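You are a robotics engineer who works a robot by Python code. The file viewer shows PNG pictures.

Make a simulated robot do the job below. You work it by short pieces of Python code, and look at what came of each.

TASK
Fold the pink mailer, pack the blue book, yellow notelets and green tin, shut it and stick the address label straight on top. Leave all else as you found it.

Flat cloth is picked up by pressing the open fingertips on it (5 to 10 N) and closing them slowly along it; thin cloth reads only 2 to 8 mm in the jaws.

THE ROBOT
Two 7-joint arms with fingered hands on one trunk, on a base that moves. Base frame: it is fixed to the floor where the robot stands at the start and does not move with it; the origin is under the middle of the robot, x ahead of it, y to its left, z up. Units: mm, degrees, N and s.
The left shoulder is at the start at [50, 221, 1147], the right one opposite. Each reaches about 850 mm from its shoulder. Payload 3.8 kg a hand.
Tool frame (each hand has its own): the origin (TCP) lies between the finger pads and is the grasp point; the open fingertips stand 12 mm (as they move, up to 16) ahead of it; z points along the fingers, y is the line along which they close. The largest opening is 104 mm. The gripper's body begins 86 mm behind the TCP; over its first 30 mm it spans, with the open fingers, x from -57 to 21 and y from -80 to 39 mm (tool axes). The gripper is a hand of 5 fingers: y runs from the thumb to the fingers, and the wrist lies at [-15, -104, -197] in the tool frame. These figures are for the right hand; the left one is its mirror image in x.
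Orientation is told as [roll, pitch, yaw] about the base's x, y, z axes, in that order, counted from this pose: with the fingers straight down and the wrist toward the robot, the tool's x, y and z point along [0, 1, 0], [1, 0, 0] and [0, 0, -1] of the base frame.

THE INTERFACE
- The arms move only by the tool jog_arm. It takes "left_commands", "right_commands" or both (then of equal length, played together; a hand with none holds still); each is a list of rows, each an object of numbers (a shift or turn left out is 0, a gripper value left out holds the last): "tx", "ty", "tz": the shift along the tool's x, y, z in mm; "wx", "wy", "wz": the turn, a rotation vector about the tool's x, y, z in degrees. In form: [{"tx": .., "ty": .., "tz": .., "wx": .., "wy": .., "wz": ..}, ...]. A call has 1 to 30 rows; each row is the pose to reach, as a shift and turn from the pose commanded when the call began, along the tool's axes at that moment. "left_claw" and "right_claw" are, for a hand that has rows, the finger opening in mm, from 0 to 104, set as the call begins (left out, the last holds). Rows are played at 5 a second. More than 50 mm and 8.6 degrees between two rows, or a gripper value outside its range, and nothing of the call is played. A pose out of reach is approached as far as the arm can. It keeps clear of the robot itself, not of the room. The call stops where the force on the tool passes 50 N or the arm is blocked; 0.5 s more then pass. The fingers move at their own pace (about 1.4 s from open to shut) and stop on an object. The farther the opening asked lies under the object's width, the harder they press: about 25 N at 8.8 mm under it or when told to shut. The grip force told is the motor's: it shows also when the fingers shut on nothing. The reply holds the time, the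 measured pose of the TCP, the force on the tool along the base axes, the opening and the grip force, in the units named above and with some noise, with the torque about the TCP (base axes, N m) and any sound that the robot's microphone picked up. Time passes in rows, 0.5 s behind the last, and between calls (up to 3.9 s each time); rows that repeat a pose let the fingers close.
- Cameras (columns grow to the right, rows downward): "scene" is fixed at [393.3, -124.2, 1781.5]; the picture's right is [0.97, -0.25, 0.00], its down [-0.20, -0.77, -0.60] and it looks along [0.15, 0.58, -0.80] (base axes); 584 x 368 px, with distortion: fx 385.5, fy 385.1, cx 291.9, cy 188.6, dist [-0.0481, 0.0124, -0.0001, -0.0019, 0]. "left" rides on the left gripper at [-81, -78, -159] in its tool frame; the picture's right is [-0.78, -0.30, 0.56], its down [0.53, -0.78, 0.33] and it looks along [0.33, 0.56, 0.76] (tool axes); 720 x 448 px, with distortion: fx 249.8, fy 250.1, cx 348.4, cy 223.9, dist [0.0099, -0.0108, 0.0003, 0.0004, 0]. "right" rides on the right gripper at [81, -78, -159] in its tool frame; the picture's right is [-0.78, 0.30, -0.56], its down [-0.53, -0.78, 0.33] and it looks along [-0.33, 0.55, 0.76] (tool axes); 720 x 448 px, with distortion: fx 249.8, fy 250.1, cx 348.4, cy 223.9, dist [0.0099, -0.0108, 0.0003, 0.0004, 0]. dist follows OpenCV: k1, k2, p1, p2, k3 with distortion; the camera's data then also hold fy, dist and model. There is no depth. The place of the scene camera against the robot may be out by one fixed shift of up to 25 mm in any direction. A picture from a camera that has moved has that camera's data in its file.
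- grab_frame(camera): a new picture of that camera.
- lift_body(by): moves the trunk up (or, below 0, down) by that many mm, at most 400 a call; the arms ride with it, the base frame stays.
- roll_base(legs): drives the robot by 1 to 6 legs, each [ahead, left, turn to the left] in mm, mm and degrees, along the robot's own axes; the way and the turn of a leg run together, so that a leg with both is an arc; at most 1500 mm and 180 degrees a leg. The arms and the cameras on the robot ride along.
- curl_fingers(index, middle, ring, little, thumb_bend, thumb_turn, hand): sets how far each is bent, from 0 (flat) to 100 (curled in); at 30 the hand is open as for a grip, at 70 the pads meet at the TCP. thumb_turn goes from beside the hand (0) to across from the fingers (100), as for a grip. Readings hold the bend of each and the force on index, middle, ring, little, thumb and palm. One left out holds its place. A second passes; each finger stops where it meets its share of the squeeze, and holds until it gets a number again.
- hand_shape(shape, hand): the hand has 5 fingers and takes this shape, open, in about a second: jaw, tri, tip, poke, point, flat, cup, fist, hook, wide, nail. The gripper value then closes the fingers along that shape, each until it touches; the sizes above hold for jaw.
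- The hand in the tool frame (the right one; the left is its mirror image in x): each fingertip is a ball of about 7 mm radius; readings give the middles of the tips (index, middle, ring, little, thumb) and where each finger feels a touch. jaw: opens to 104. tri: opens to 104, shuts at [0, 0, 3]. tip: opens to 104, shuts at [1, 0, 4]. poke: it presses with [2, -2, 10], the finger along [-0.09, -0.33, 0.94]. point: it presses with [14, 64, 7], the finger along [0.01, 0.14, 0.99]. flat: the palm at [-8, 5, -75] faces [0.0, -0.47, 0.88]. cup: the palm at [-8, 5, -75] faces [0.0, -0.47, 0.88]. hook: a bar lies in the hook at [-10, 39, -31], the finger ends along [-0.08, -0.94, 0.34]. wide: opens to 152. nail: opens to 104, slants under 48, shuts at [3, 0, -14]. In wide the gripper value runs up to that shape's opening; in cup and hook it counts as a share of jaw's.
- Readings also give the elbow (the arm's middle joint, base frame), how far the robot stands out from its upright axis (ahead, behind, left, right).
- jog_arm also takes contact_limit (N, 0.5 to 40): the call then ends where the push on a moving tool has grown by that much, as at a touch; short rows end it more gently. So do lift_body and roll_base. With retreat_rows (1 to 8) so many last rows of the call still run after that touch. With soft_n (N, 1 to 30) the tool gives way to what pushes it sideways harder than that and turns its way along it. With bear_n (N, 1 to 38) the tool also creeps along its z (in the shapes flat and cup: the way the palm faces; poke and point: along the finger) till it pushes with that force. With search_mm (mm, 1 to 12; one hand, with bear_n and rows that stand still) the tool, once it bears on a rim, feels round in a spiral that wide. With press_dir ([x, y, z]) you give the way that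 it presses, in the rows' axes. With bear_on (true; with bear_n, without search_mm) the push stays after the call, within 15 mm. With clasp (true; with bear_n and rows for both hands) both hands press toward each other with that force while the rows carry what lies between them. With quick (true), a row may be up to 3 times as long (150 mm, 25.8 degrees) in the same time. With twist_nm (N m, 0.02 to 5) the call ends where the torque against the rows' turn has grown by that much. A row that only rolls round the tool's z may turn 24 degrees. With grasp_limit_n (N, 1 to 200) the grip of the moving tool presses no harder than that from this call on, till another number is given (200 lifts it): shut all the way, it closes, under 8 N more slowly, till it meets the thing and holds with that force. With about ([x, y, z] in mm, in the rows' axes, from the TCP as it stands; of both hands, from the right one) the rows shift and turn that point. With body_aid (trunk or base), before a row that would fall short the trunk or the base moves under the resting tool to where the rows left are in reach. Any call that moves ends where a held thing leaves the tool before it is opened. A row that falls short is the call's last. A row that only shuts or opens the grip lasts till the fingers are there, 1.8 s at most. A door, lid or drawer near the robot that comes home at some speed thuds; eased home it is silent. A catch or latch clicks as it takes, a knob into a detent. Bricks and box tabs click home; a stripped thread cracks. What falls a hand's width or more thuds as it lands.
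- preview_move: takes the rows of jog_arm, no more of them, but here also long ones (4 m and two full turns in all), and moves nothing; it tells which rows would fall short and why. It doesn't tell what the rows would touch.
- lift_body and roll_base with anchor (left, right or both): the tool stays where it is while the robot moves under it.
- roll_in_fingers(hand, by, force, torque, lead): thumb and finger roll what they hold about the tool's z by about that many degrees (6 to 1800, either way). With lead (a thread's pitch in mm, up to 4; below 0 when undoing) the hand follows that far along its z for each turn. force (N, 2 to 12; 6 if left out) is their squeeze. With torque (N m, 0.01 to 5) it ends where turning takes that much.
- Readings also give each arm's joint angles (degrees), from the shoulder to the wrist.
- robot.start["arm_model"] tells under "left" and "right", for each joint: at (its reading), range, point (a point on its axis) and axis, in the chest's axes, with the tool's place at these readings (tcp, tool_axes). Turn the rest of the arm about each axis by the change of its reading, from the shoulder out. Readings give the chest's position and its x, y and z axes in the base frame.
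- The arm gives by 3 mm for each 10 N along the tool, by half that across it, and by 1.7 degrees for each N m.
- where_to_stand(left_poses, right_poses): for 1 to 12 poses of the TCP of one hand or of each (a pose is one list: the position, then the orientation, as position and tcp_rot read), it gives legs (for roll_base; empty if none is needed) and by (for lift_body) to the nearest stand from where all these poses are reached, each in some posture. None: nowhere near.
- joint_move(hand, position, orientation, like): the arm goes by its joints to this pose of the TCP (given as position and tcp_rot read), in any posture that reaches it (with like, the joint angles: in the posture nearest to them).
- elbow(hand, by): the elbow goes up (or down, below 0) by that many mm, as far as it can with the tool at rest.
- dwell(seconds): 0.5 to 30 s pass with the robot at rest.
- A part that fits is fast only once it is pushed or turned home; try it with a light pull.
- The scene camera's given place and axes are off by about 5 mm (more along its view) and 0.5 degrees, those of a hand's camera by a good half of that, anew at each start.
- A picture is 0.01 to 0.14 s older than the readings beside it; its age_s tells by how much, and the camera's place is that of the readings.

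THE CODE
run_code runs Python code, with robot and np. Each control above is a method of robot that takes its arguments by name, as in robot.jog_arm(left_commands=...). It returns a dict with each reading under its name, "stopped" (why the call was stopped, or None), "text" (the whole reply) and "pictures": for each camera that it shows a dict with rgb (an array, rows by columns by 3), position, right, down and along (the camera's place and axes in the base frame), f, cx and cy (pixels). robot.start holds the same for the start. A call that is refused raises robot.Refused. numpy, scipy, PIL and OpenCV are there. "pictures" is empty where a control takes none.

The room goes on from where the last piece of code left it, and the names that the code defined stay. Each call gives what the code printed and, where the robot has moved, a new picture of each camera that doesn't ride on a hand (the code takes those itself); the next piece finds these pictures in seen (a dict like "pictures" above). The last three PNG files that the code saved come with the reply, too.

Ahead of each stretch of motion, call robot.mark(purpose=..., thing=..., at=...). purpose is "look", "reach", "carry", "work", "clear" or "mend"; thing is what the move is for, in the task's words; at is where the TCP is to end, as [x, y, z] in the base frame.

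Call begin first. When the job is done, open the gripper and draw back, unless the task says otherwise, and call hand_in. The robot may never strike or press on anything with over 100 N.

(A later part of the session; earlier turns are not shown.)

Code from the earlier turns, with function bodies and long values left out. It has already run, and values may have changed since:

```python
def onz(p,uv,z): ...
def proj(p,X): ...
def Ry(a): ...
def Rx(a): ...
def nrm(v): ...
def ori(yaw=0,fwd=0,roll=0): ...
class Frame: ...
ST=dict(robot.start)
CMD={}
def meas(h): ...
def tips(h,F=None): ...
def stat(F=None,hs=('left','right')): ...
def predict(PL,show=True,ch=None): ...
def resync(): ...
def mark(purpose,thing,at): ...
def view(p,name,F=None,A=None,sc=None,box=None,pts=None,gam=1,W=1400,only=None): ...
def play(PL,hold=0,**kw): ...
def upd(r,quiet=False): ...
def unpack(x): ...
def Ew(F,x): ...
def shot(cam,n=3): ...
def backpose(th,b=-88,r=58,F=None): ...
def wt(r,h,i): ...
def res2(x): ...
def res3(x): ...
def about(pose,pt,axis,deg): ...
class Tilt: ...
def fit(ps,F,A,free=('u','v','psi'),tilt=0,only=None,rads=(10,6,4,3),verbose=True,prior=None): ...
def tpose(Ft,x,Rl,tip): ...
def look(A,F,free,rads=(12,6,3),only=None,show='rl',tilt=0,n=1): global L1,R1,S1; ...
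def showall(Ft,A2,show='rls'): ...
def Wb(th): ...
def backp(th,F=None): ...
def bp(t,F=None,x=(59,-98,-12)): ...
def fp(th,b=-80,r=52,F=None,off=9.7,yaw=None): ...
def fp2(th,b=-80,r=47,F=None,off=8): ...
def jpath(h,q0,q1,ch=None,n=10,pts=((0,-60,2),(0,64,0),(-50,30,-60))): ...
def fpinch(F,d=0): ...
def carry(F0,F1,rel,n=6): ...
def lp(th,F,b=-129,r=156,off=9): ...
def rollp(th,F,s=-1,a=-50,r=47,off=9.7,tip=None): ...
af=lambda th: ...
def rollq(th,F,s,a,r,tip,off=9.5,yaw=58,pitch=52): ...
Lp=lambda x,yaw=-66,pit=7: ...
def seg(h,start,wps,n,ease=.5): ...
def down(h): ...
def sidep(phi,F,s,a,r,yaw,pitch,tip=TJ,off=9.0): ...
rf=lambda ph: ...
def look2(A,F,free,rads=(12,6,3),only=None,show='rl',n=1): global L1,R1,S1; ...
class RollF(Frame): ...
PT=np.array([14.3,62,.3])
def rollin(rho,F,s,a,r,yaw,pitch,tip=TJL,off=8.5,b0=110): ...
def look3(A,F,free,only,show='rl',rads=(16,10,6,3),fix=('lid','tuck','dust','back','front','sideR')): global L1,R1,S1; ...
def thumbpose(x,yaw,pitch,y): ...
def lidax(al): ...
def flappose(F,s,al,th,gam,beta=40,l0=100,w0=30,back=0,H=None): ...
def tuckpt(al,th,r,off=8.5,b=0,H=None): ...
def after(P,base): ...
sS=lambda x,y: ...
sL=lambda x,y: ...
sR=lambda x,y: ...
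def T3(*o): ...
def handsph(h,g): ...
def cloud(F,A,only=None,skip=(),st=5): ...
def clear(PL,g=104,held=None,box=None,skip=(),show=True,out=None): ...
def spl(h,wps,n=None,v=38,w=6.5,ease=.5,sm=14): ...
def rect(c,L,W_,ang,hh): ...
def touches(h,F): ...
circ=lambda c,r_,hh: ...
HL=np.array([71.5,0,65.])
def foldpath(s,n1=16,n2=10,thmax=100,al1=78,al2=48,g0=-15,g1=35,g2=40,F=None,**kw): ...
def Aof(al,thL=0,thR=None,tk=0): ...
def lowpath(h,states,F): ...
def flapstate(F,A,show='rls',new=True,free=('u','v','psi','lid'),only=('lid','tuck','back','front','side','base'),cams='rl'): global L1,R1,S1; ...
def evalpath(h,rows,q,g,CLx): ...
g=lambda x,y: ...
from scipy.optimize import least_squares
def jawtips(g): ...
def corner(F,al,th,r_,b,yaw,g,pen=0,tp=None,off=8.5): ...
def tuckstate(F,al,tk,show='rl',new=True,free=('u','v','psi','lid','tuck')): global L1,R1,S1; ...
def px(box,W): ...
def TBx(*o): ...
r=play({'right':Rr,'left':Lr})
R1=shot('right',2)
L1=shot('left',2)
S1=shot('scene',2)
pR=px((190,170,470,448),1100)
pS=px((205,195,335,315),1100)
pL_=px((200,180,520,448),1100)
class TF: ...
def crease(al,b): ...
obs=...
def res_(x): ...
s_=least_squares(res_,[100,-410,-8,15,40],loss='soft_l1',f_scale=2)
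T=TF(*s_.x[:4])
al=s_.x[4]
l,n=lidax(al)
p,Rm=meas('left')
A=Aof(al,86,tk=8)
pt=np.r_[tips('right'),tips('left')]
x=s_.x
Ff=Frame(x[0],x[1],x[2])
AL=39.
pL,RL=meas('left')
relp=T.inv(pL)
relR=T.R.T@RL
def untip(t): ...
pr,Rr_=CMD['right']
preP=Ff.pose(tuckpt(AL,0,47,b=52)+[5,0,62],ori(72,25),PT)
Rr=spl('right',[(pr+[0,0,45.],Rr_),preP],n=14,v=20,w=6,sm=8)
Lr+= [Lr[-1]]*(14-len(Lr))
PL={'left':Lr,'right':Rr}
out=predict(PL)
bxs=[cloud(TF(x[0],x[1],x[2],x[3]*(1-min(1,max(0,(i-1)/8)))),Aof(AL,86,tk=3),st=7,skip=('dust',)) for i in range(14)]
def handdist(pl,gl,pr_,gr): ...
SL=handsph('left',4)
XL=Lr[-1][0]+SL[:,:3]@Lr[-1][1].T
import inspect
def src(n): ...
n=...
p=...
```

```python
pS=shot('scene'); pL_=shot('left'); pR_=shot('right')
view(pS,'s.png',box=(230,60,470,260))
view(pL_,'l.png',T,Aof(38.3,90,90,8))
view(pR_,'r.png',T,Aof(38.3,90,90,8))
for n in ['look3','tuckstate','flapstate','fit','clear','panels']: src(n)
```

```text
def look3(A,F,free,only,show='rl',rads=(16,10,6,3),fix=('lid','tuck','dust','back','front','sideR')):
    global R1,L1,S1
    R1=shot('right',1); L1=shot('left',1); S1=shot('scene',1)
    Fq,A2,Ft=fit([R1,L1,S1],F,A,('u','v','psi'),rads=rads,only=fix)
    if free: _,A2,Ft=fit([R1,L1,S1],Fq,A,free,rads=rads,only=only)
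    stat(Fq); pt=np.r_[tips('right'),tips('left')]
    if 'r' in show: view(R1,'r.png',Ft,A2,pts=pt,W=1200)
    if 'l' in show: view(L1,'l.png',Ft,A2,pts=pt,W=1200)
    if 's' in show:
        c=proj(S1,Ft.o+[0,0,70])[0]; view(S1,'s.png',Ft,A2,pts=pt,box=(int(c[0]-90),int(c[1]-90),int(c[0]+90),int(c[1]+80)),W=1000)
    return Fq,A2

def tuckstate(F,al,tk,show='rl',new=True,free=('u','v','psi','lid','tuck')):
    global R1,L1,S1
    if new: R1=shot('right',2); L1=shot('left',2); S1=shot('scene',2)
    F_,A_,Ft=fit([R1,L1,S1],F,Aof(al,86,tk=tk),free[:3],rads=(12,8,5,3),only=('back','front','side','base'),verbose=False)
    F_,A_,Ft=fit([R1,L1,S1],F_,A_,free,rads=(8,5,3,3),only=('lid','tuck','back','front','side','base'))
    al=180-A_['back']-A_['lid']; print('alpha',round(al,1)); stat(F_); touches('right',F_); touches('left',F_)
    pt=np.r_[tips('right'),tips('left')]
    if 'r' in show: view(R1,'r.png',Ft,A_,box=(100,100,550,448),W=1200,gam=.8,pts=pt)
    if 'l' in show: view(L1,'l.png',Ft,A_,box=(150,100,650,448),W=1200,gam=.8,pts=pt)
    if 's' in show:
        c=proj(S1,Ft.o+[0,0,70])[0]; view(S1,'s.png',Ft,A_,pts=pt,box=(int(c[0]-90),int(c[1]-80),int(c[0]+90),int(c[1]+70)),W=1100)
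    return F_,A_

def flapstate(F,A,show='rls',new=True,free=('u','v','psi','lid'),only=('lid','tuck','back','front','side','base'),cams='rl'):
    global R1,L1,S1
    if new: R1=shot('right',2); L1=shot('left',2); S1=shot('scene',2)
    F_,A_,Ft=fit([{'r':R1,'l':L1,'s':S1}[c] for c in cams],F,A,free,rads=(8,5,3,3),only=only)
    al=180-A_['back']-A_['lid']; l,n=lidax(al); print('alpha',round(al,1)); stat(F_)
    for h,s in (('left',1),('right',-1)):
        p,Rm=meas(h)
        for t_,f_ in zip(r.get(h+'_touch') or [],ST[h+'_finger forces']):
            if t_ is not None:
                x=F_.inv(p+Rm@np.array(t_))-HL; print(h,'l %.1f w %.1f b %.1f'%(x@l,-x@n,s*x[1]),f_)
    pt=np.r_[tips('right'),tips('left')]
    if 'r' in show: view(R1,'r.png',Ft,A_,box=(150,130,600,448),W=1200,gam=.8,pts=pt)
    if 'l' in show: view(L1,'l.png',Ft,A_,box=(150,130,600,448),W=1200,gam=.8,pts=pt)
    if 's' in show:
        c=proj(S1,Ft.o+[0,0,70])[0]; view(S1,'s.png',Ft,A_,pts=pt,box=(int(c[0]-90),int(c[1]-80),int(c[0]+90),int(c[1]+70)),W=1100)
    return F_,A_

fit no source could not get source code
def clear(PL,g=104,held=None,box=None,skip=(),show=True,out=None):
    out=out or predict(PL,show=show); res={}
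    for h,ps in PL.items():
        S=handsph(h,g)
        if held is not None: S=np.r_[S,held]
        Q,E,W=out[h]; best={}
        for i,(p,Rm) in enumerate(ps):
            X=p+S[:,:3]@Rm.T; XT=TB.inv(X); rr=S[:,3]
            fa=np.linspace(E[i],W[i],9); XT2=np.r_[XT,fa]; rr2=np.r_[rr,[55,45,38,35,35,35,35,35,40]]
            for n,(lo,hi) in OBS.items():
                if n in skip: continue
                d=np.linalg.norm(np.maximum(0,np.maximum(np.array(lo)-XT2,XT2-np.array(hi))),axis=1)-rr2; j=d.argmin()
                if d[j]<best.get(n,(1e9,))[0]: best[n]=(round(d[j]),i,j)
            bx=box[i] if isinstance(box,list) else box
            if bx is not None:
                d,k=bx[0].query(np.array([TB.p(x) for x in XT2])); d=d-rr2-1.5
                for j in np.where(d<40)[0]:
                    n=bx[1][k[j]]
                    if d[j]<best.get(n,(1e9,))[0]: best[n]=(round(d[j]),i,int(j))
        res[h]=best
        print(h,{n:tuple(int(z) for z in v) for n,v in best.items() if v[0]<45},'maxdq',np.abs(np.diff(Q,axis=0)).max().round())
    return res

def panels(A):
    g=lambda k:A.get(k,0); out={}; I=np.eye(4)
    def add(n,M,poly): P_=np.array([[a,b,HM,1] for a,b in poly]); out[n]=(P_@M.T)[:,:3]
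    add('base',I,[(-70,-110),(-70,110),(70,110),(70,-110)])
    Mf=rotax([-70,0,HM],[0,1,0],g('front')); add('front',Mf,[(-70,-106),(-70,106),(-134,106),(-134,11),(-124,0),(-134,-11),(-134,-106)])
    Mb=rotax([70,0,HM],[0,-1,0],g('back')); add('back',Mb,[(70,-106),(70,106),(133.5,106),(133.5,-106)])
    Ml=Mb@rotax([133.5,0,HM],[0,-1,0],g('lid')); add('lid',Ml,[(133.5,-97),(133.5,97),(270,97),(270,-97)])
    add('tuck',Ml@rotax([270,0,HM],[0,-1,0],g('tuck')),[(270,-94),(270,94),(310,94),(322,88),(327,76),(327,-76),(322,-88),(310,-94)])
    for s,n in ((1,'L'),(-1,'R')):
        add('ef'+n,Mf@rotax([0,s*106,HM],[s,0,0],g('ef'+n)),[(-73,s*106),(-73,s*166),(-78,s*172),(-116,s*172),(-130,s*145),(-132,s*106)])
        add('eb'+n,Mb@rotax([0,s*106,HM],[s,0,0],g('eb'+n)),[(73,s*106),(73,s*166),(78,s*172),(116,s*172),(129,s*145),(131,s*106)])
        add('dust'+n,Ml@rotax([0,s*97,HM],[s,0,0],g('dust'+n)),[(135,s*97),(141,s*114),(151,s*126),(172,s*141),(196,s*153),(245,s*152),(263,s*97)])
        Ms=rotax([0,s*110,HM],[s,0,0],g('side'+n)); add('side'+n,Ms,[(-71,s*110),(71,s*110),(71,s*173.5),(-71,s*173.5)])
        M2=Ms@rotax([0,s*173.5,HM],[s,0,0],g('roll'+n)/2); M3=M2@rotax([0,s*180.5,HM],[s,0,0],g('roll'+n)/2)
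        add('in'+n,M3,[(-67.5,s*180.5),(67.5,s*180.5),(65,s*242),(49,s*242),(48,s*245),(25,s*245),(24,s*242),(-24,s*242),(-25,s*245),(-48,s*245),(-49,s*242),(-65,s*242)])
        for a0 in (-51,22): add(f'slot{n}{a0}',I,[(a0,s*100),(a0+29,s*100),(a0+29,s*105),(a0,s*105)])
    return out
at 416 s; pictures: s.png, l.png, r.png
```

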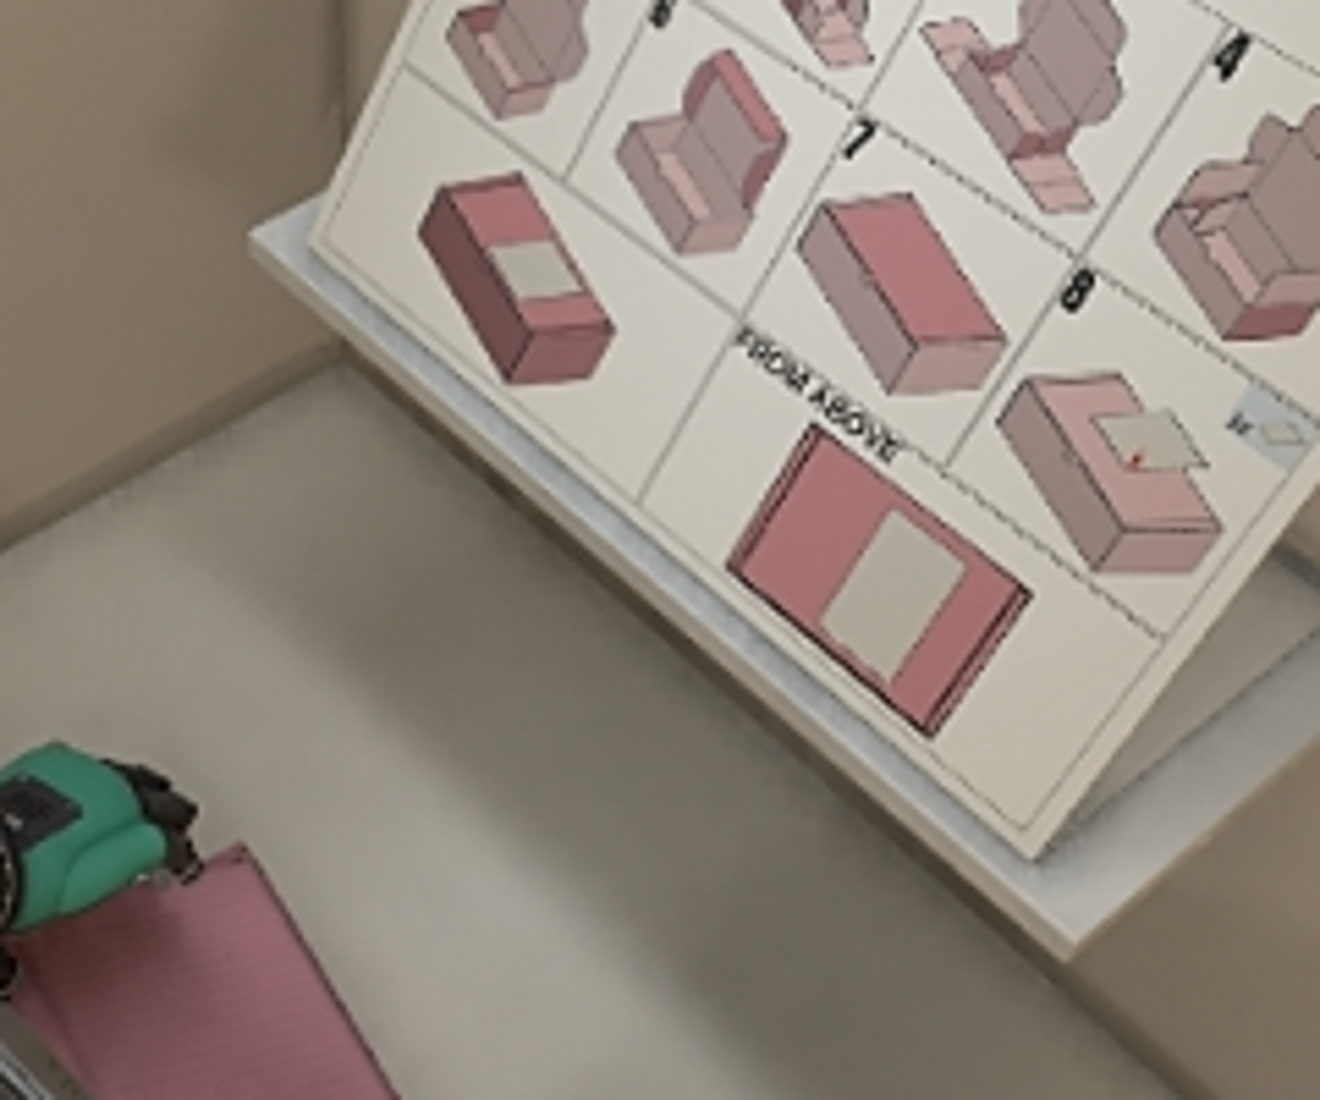

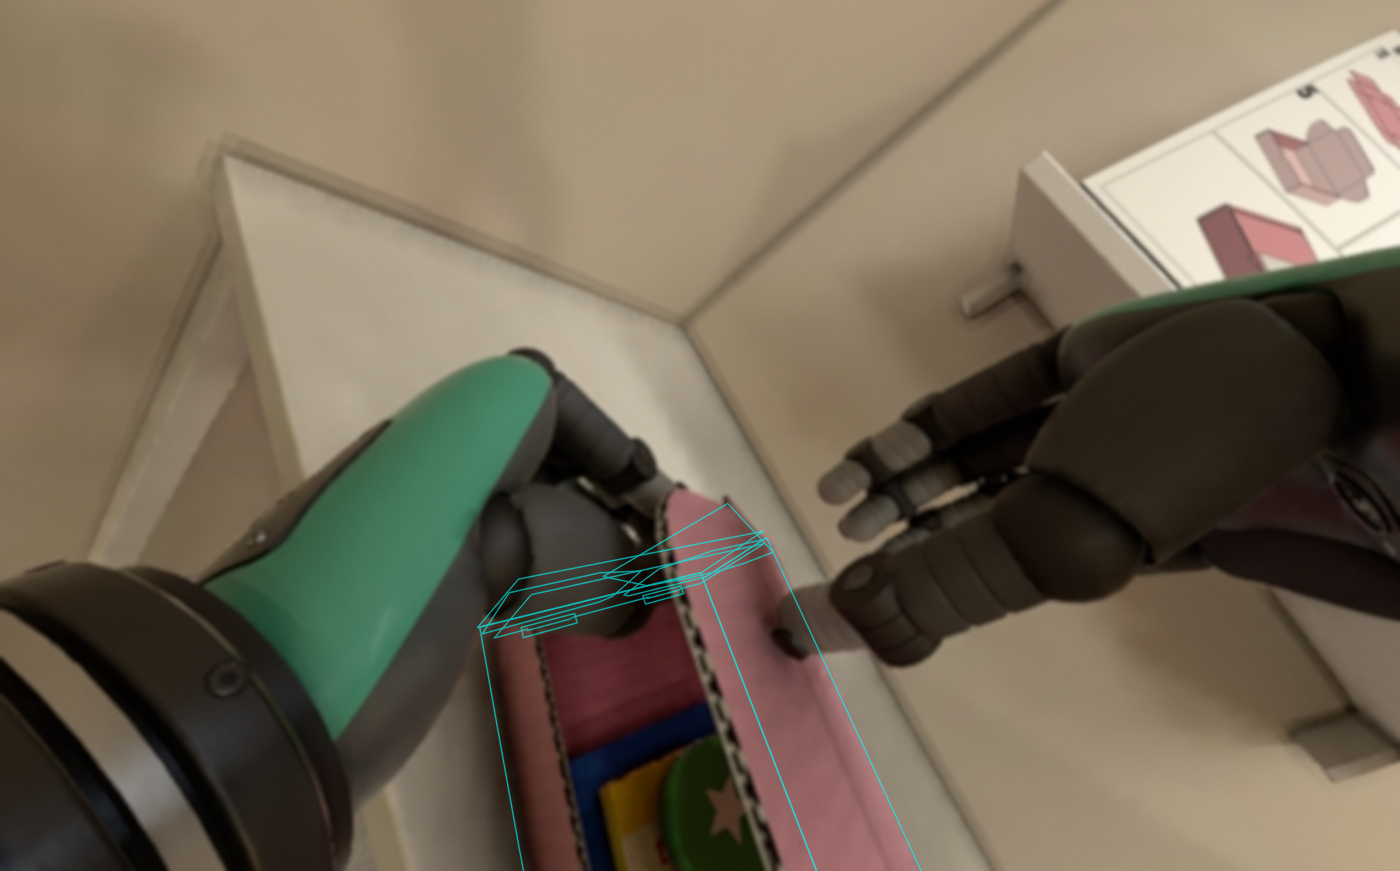

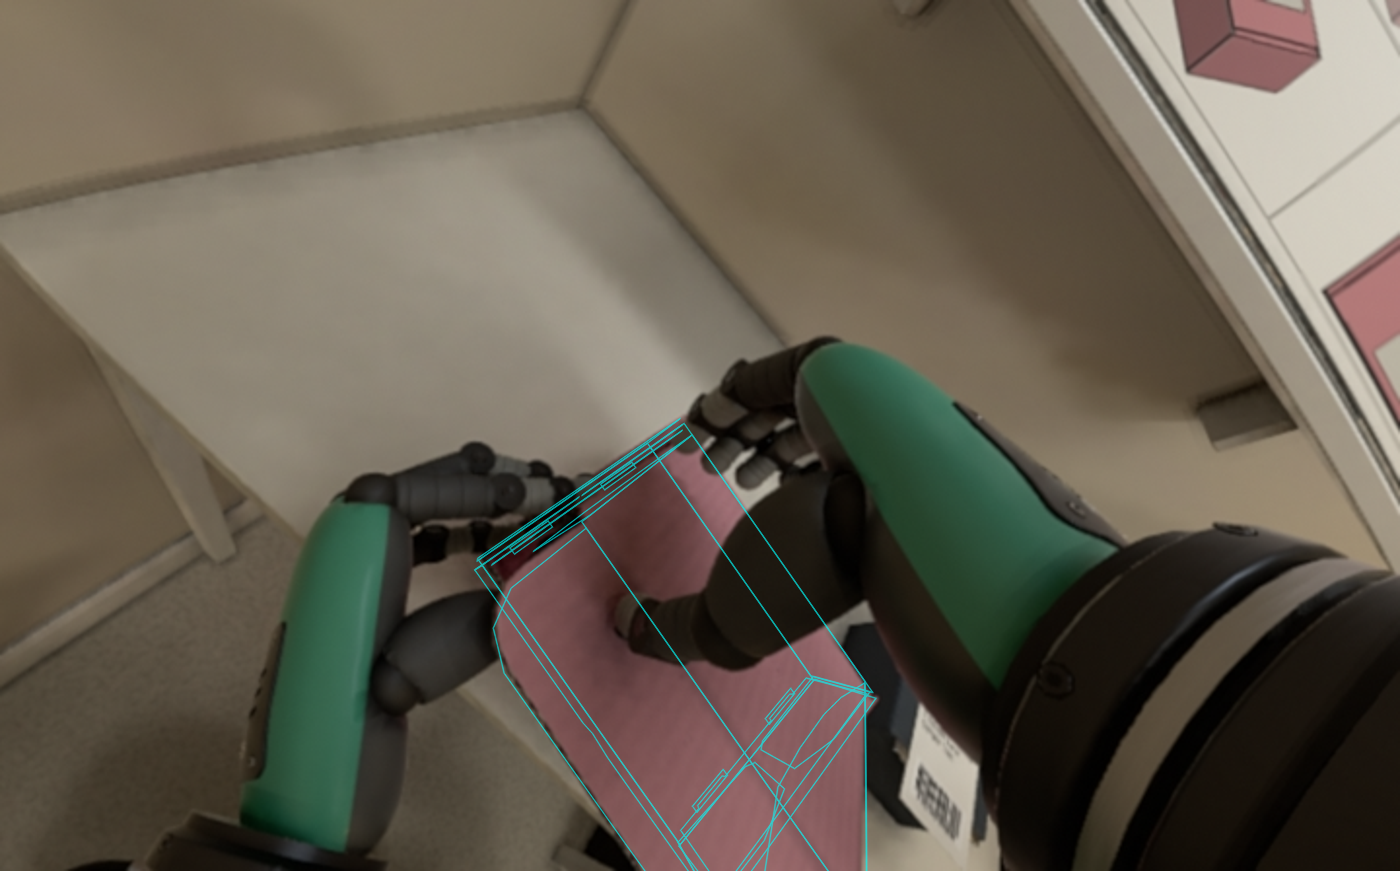

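```python
mark('mend','pink mailer (set it back flat)',PL['left'][-1][0])
r=play(PL)
print(r['text'][:1500])
F_,A_=tuckstate(Ff,39,6,show='rls')
```

```text
left off 4.5 mm 0.3 deg, force 3.9
  right off 5.0 mm 0.6 deg, force 0.9
t: 420.1
left_position: [423.5, 419.7, 890.3]
left_tcp_rot: [-70.5, 4.6, 96.9]
left_force: [-0.9, 0.9, 3.7]
left_wrist_torque: [0.01, -0.04, 0.04]
left_finger_gap: 0.1
left_gripper_force: 15.1
left_shape: jaw
left_bend: [69.0, 71.0, 71.0, 72.0, 69.0, 100.0]
left_finger forces: [10.4, 3.5, 0.1, 0.0, 13.0, 0.1]
left_fingertips: [[-6.4, 2.5, 3.2], [11.3, 4.7, 1.7], [27.4, 7.6, -0.9], [41.6, 1.7, -12.6], [-0.7, -7.8, 2.2]]
left_touch: [[-6.3, -2.1, 4.5], [11.7, -1.4, 3.7], -, -, [-1.4, -5.5, 2.3]]
left_joint angles: [12.2, 21.3, -35.0, 119.3, -32.0, -58.4, 134.5]
left_elbow: [-75.5, 295.8, 869.9]
right_position: [411.5, 300.2, 997.1]
right_tcp_rot: [-0.5, -25.2, 86.2]
right_force: [-0.7, 0.5, -0.3]
right_wrist_torque: [0.0, 0.03, 0.0]
right_finger_gap: 60.3
right_gripper_force: 0.1
right_shape: jaw
right_bend: [46.0, 46.0, 47.0, 46.0, 48.0, 100.0]
right_finger forces: [0.1, 0.1, 0.1, 0.0, 0.1, 0.0]
right_fingertips: [[5.7, 38.2, 4.9], [-11.4, 38.1, 3.7], [-28.3, 38.6, -0.2], [-42.7, 40.1, -11.4], [-0.1, -39.0, 1.8]]
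right_joint angles: [64.4, 52.5, -58.8, 132.9, 44.3, -51.7, 35.9]
right_elbow: [519.8, -177.7, 1048.5]
trunk travel left (down, up): [-224.0, 232.0]
robot x, y, heading: [64.2, -1.7, 41.4]
stands out: [567.0, 365.0, 379.0, 506.0]
chest position: [70.3, 6.1, 1151.8]
chest axes: [[0.7413, 0.6562, -0.1408], [-0.6628, 0.7488, -0.0001], [0.1053, 0.0934, 0.99]]
{'u': 105.1, 'v': -415.2, 'psi': -11.3, 'lid': 54.3, 'tuck': -3.0} n [224, 156, 198] med 1.21
alpha 37.1
t 420.1 base [64.2, -1.7, 41.4] chest [70.3, 6.1, 1151.8]
left tcp [-27.8 101.  111.7] rpy [-70.5   4.6  84.1] F [-0.7  1.1  3.7] gap 0.1 jaw ff [10.4, 3.5, 0.1, 0.0, 13.0, 0.1]
   idx [-22.4 103.3 116.4] thumb [-26.3  93.  112.3] q [ 12  21 -35 119 -32 -58 134] elbT [-408. -220.   91.]
right tcp [-66.  -12.9 218.5] rpy [ -0.5 -25.2  73.4] F [-0.6  0.6 -0.3] gap 60.3 jaw ff [0.1, 0.1, 0.1, 0.0, 0.1, 0.0]
   idx [-60.9  23.8 230.3] thumb [-75.7 -46.1 200.3] q [ 64  52 -59 133  44 -52  36] elbT [ -58. -895.  270.]
tcp [-66.  -12.9 218.5]
tcp [-27.8 101.  111.7]
[-21.7  98.6 116.3] [ 0.1 -4.6  1.3] 10.4
[-28.5  98.6  99.6] [ 0.4 -6.1  2. ] 3.5
[-25.8  95.3 112.7] [-0.7  2.3  0.1] 13.0
at 420 s; pictures: scene, r.png, l.png, s.png
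```

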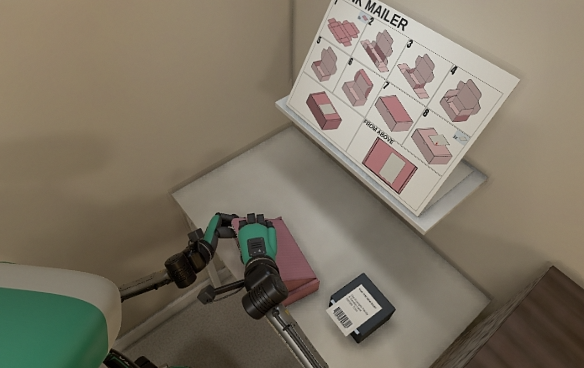

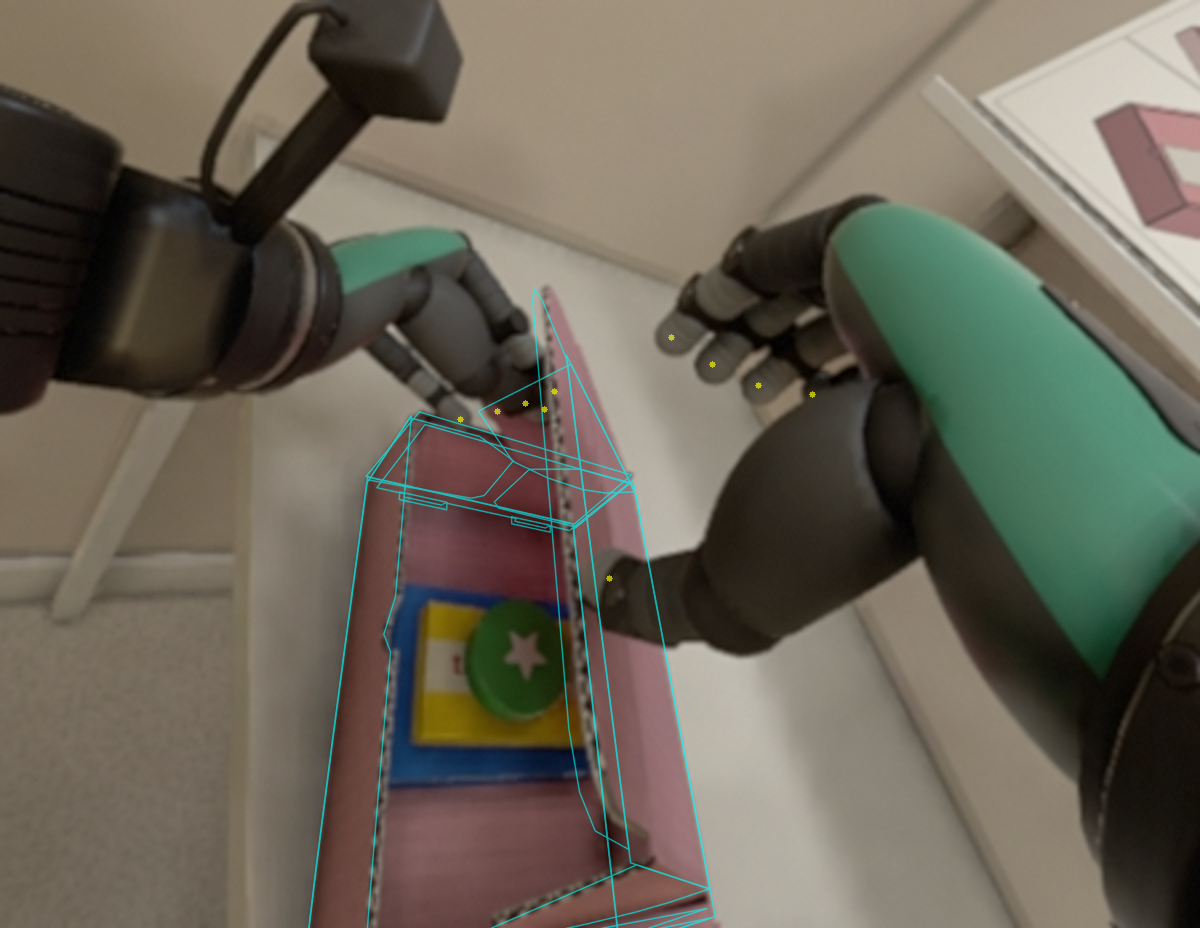

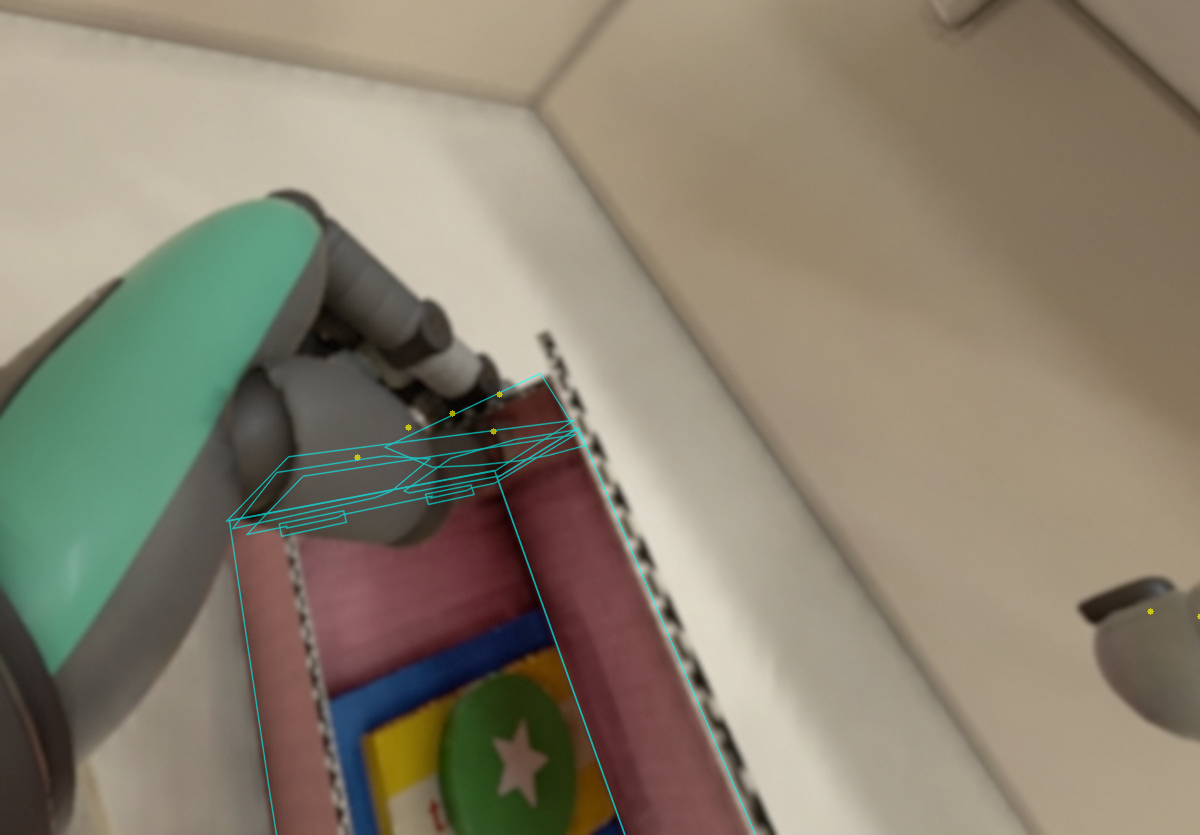

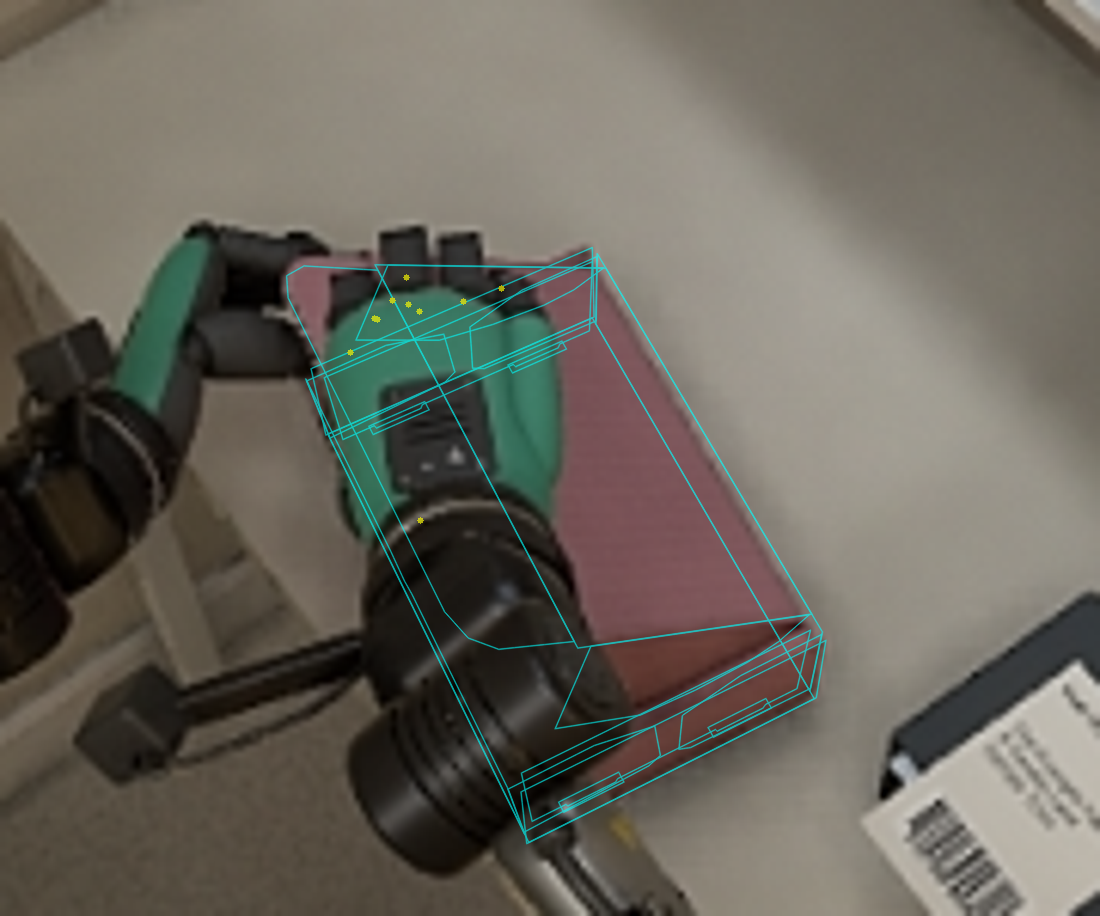

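```python
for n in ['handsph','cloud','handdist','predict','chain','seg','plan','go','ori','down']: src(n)
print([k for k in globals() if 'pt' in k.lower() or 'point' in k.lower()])
F_,A_,Ft=fit([R1,L1,S1],F_,Aof(39.5,86,tk=0),('u','v','psi','lid','tuck'),rads=(5,3,3,2),only=('lid','tuck','back','front','side','base'))
print(180-A_['back']-A_['lid'])
view(R1,'r.png',Ft,A_,box=(150,170,450,448),W=1200,gam=.8)
view(S1,'s.png',Ft,A_,box=(200,190,340,320),W=1100,gam=.8)
```

```text
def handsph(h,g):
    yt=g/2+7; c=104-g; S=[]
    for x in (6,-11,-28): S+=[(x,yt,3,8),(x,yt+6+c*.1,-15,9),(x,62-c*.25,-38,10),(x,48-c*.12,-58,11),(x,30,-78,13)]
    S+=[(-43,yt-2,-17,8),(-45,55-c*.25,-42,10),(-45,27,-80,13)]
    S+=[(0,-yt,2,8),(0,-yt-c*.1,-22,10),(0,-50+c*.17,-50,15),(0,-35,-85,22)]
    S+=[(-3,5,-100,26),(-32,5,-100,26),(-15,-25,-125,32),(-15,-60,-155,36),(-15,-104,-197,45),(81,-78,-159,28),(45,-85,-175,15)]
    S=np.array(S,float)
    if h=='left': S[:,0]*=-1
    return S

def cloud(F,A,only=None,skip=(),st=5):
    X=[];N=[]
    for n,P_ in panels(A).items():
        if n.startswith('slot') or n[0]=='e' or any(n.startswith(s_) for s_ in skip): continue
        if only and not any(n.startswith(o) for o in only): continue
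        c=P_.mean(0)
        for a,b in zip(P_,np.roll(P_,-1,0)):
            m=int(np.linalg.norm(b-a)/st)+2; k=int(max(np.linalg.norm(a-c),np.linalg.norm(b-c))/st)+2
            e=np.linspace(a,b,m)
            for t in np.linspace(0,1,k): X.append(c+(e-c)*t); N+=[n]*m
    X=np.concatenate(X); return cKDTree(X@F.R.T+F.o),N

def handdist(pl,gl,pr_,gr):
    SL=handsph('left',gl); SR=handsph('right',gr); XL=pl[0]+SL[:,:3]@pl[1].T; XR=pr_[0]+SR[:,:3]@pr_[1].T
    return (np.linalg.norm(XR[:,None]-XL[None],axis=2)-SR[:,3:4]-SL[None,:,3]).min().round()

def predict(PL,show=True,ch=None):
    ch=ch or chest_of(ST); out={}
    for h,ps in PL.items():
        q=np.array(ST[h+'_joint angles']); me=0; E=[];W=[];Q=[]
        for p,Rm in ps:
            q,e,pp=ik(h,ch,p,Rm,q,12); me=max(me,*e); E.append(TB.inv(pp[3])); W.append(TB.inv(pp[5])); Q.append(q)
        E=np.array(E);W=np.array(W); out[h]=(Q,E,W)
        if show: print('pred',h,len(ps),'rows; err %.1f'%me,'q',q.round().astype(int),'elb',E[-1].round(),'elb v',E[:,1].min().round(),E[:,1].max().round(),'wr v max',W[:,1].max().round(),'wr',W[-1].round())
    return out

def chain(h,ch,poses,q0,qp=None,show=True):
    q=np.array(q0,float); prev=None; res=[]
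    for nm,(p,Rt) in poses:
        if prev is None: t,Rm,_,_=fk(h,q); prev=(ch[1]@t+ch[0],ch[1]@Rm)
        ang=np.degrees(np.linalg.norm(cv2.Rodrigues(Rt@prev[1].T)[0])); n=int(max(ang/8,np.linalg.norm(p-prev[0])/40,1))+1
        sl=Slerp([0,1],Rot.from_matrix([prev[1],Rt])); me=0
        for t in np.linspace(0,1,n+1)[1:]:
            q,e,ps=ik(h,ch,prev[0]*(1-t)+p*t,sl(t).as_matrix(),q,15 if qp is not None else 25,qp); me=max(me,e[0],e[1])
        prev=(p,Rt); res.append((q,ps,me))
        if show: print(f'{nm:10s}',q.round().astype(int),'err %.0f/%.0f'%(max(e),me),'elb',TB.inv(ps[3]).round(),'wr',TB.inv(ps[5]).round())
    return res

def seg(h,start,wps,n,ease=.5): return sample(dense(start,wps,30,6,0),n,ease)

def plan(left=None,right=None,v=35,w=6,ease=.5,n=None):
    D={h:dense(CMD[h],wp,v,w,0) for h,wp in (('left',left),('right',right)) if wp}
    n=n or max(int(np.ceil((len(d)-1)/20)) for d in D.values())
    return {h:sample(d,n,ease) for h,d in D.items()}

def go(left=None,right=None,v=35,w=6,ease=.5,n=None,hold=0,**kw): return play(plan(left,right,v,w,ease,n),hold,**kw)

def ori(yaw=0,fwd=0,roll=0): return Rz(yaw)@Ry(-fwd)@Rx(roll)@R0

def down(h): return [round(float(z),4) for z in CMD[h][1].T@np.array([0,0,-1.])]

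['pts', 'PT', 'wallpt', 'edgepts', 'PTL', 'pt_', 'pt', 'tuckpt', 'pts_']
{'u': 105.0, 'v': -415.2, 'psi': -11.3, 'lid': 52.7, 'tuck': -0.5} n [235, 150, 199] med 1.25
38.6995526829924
at 420 s; pictures: r.png, s.png
```

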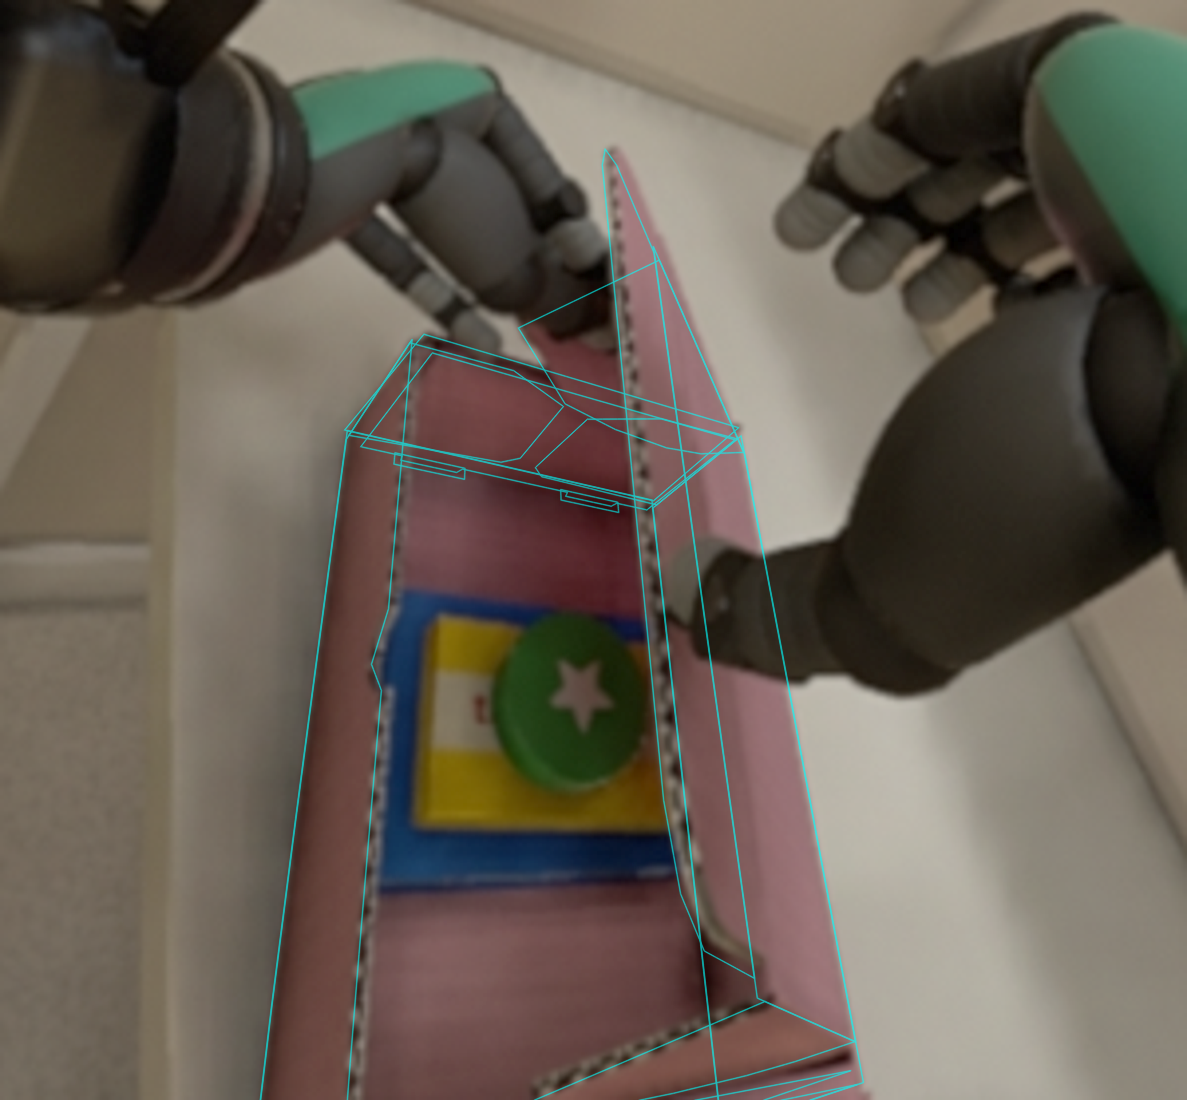

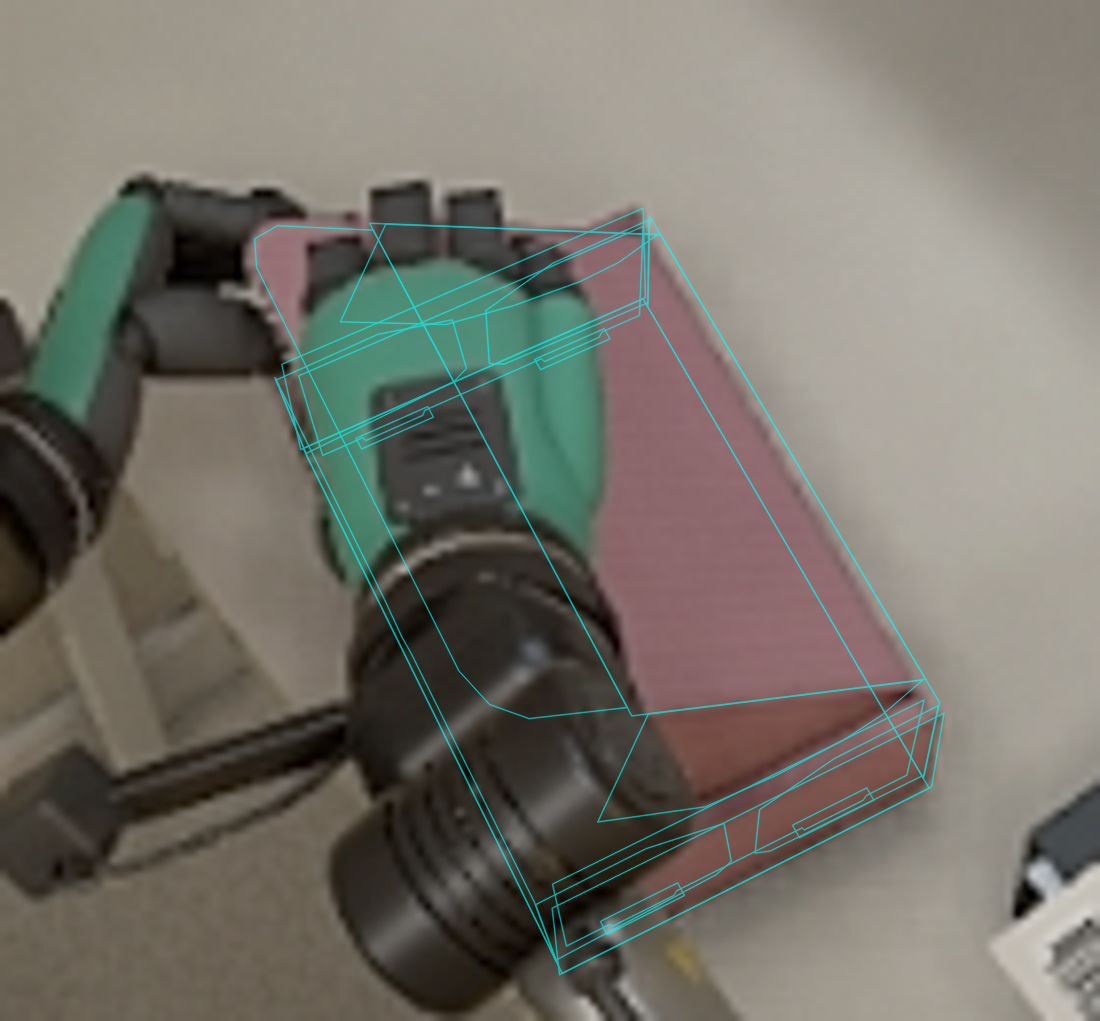

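```python
F=F_; AL=39
mark('reach','tuck flap of the pink mailer',F.pose(tuckpt(39,0,47,b=52),ori(72,25),PT)[0])
r=upd(robot.hand_shape(shape='point',hand='right'))
print(ST['right_fingertips'],ST['right_bend'])
resync(); stat(F); print(tips('right',F).round(1))
R1=shot('right',2); L1=shot('left',2)
view(R1,'r.png',F,Aof(39,86,tk=0),box=(150,130,600,448),W=1200,gam=.8,pts=tips('right'))
view(L1,'l.png',F,Aof(39,86,tk=0),W=1400,gam=.8,pts=tips('right'))
```

```text
[[14.6, 65.7, -1.3], [-10.4, -8.5, -53.0], [-25.1, -11.6, -57.2], [-38.2, -11.1, -60.7], [17.7, 34.8, -26.8]] [26.0, 97.0, 96.0, 96.0, 100.0, 61.0]
t 421.7 base [64.2, -1.7, 41.4] chest [70.3, 6.1, 1151.8]
left tcp [-27.7 100.9 111.8] rpy [-70.5   4.6  84.1] F [-1.4  0.8  3.4] gap 0.1 jaw ff [10.0, 3.6, 0.3, 0.0, 12.8, 0.1]
   idx [-21.7 103.8 117.1] thumb [-26.2  92.9 112.4] q [ 12  21 -35 119 -32 -58 134] elbT [-408. -220.   91.]
right tcp [-65.9 -12.9 218.6] rpy [ -0.4 -25.2  73.3] F [ 0.2 -0.6 -0.3] gap 0.0 point ff [0.1, 0.0, 0.0, 0.1, 0.0, 0.0]
   idx [-62.9  47.8 247.7] thumb [-77.2  11.5 257.6] q [ 64  52 -59 133  44 -52  36] elbT [ -58. -895.  270.]
[[-62.9  47.8 247.7]
 [-65.  -44.8 263. ]
 [-52.3 -53.4 265.6]
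 [-40.1 -58.2 269. ]
 [-77.2  11.5 257.6]]
at 422 s; pictures: scene, r.png, l.png
```

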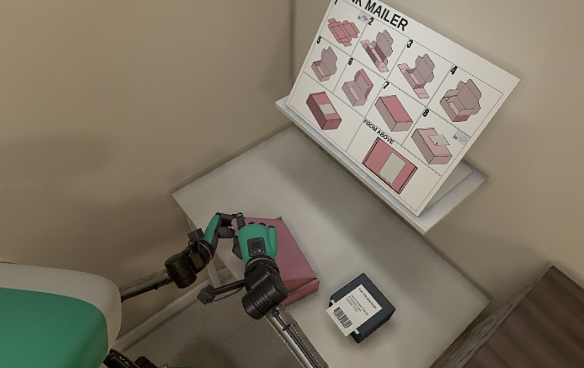

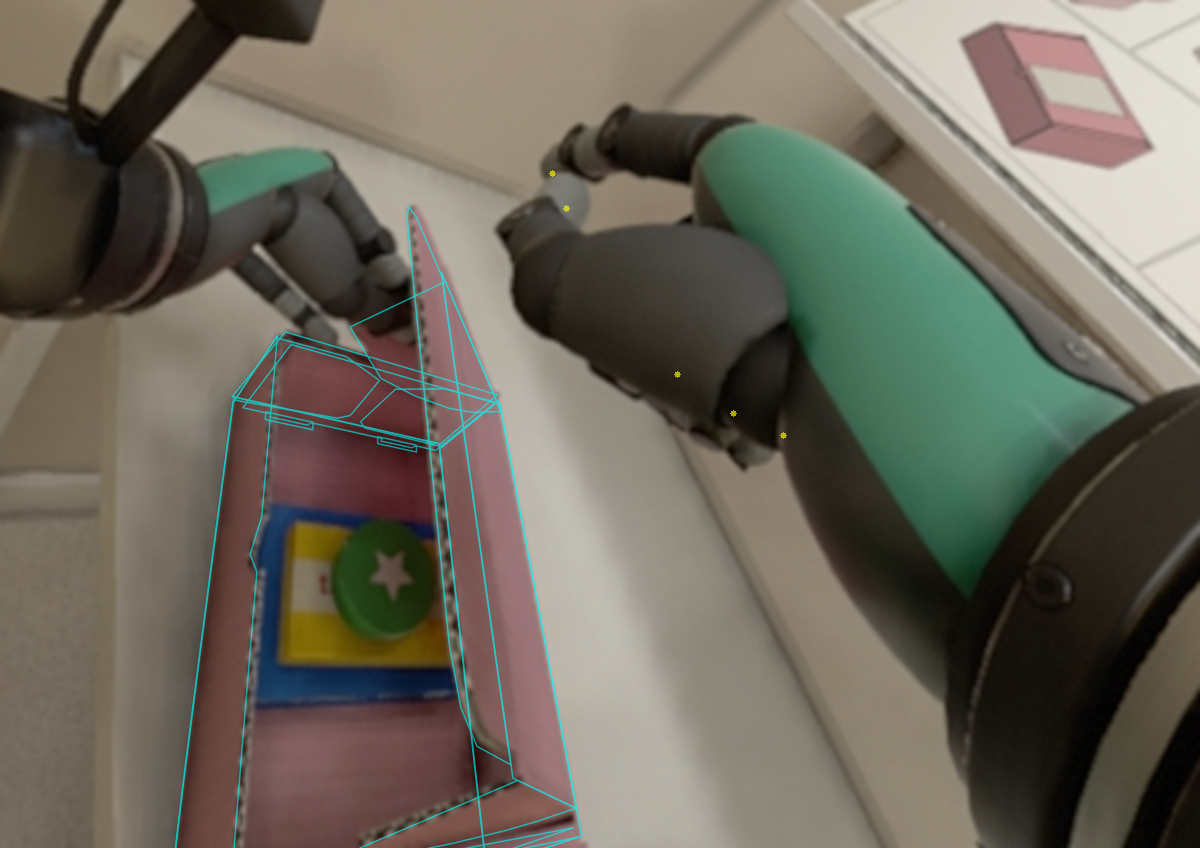

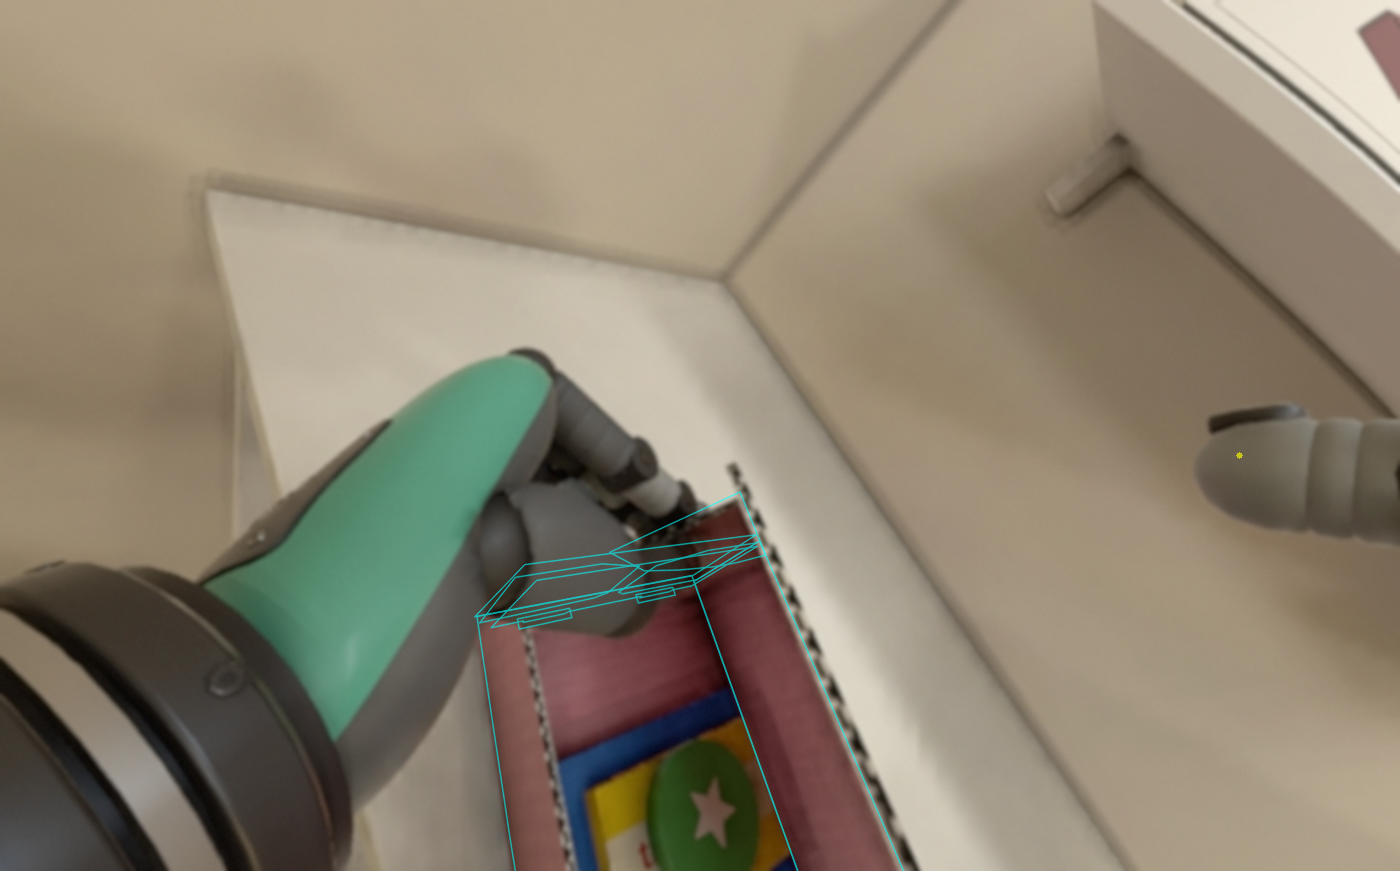

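```python
p,Rm=meas('right')
def ray(pic,uv):
    X=onz(pic,uv,0); o=np.array(pic['position']); return o,nrm(X.ravel()-o)
for nm,uv in (('ip',(150+528/2.667,130+238/2.667)),('ip2',(150+545/2.667,130+280/2.667)),('mcp',(150+600/2.667,130+300/2.667)),('tip',(150+566/2.667,130+203/2.667))):
    o,d=ray(R1,uv); ot=(o-p)@Rm; dt=d@Rm
    print(nm,[ (ot+dt*s).round(0).tolist() for s in (130,150,160,170,180,190)])
print(np.linalg.norm(np.array([17.7,34.8,-26.8])-ot))
view(R1,'r.png',box=(320,150,480,320),W=1000,gam=.6)
S1=shot('scene',3); view(S1,'s.png',box=(200,190,320,320),W=1000,gam=.7,pts=tips('right'))
```

```text
Traceback (most recent call last):
  File "code3", line 9, in onz
    o,d=ray(p,uv); return o+d*(z-o[2])/d[2]
        ~~~^^^^^^
  File "code215", line 3, in ray
    X=onz(pic,uv,0); o=np.array(pic['position']); return o,nrm(X.ravel()-o)
  File "code3", line 9, in onz
    o,d=ray(p,uv); return o+d*(z-o[2])/d[2]
        ~~~^^^^^^
  File "code215", line 3, in ray
    X=onz(pic,uv,0); o=np.array(pic['position']); return o,nrm(X.ravel()-o)
RecursionError: maximum recursion depth exceeded
at 422 s; pictures: none, as the robot has not moved
```

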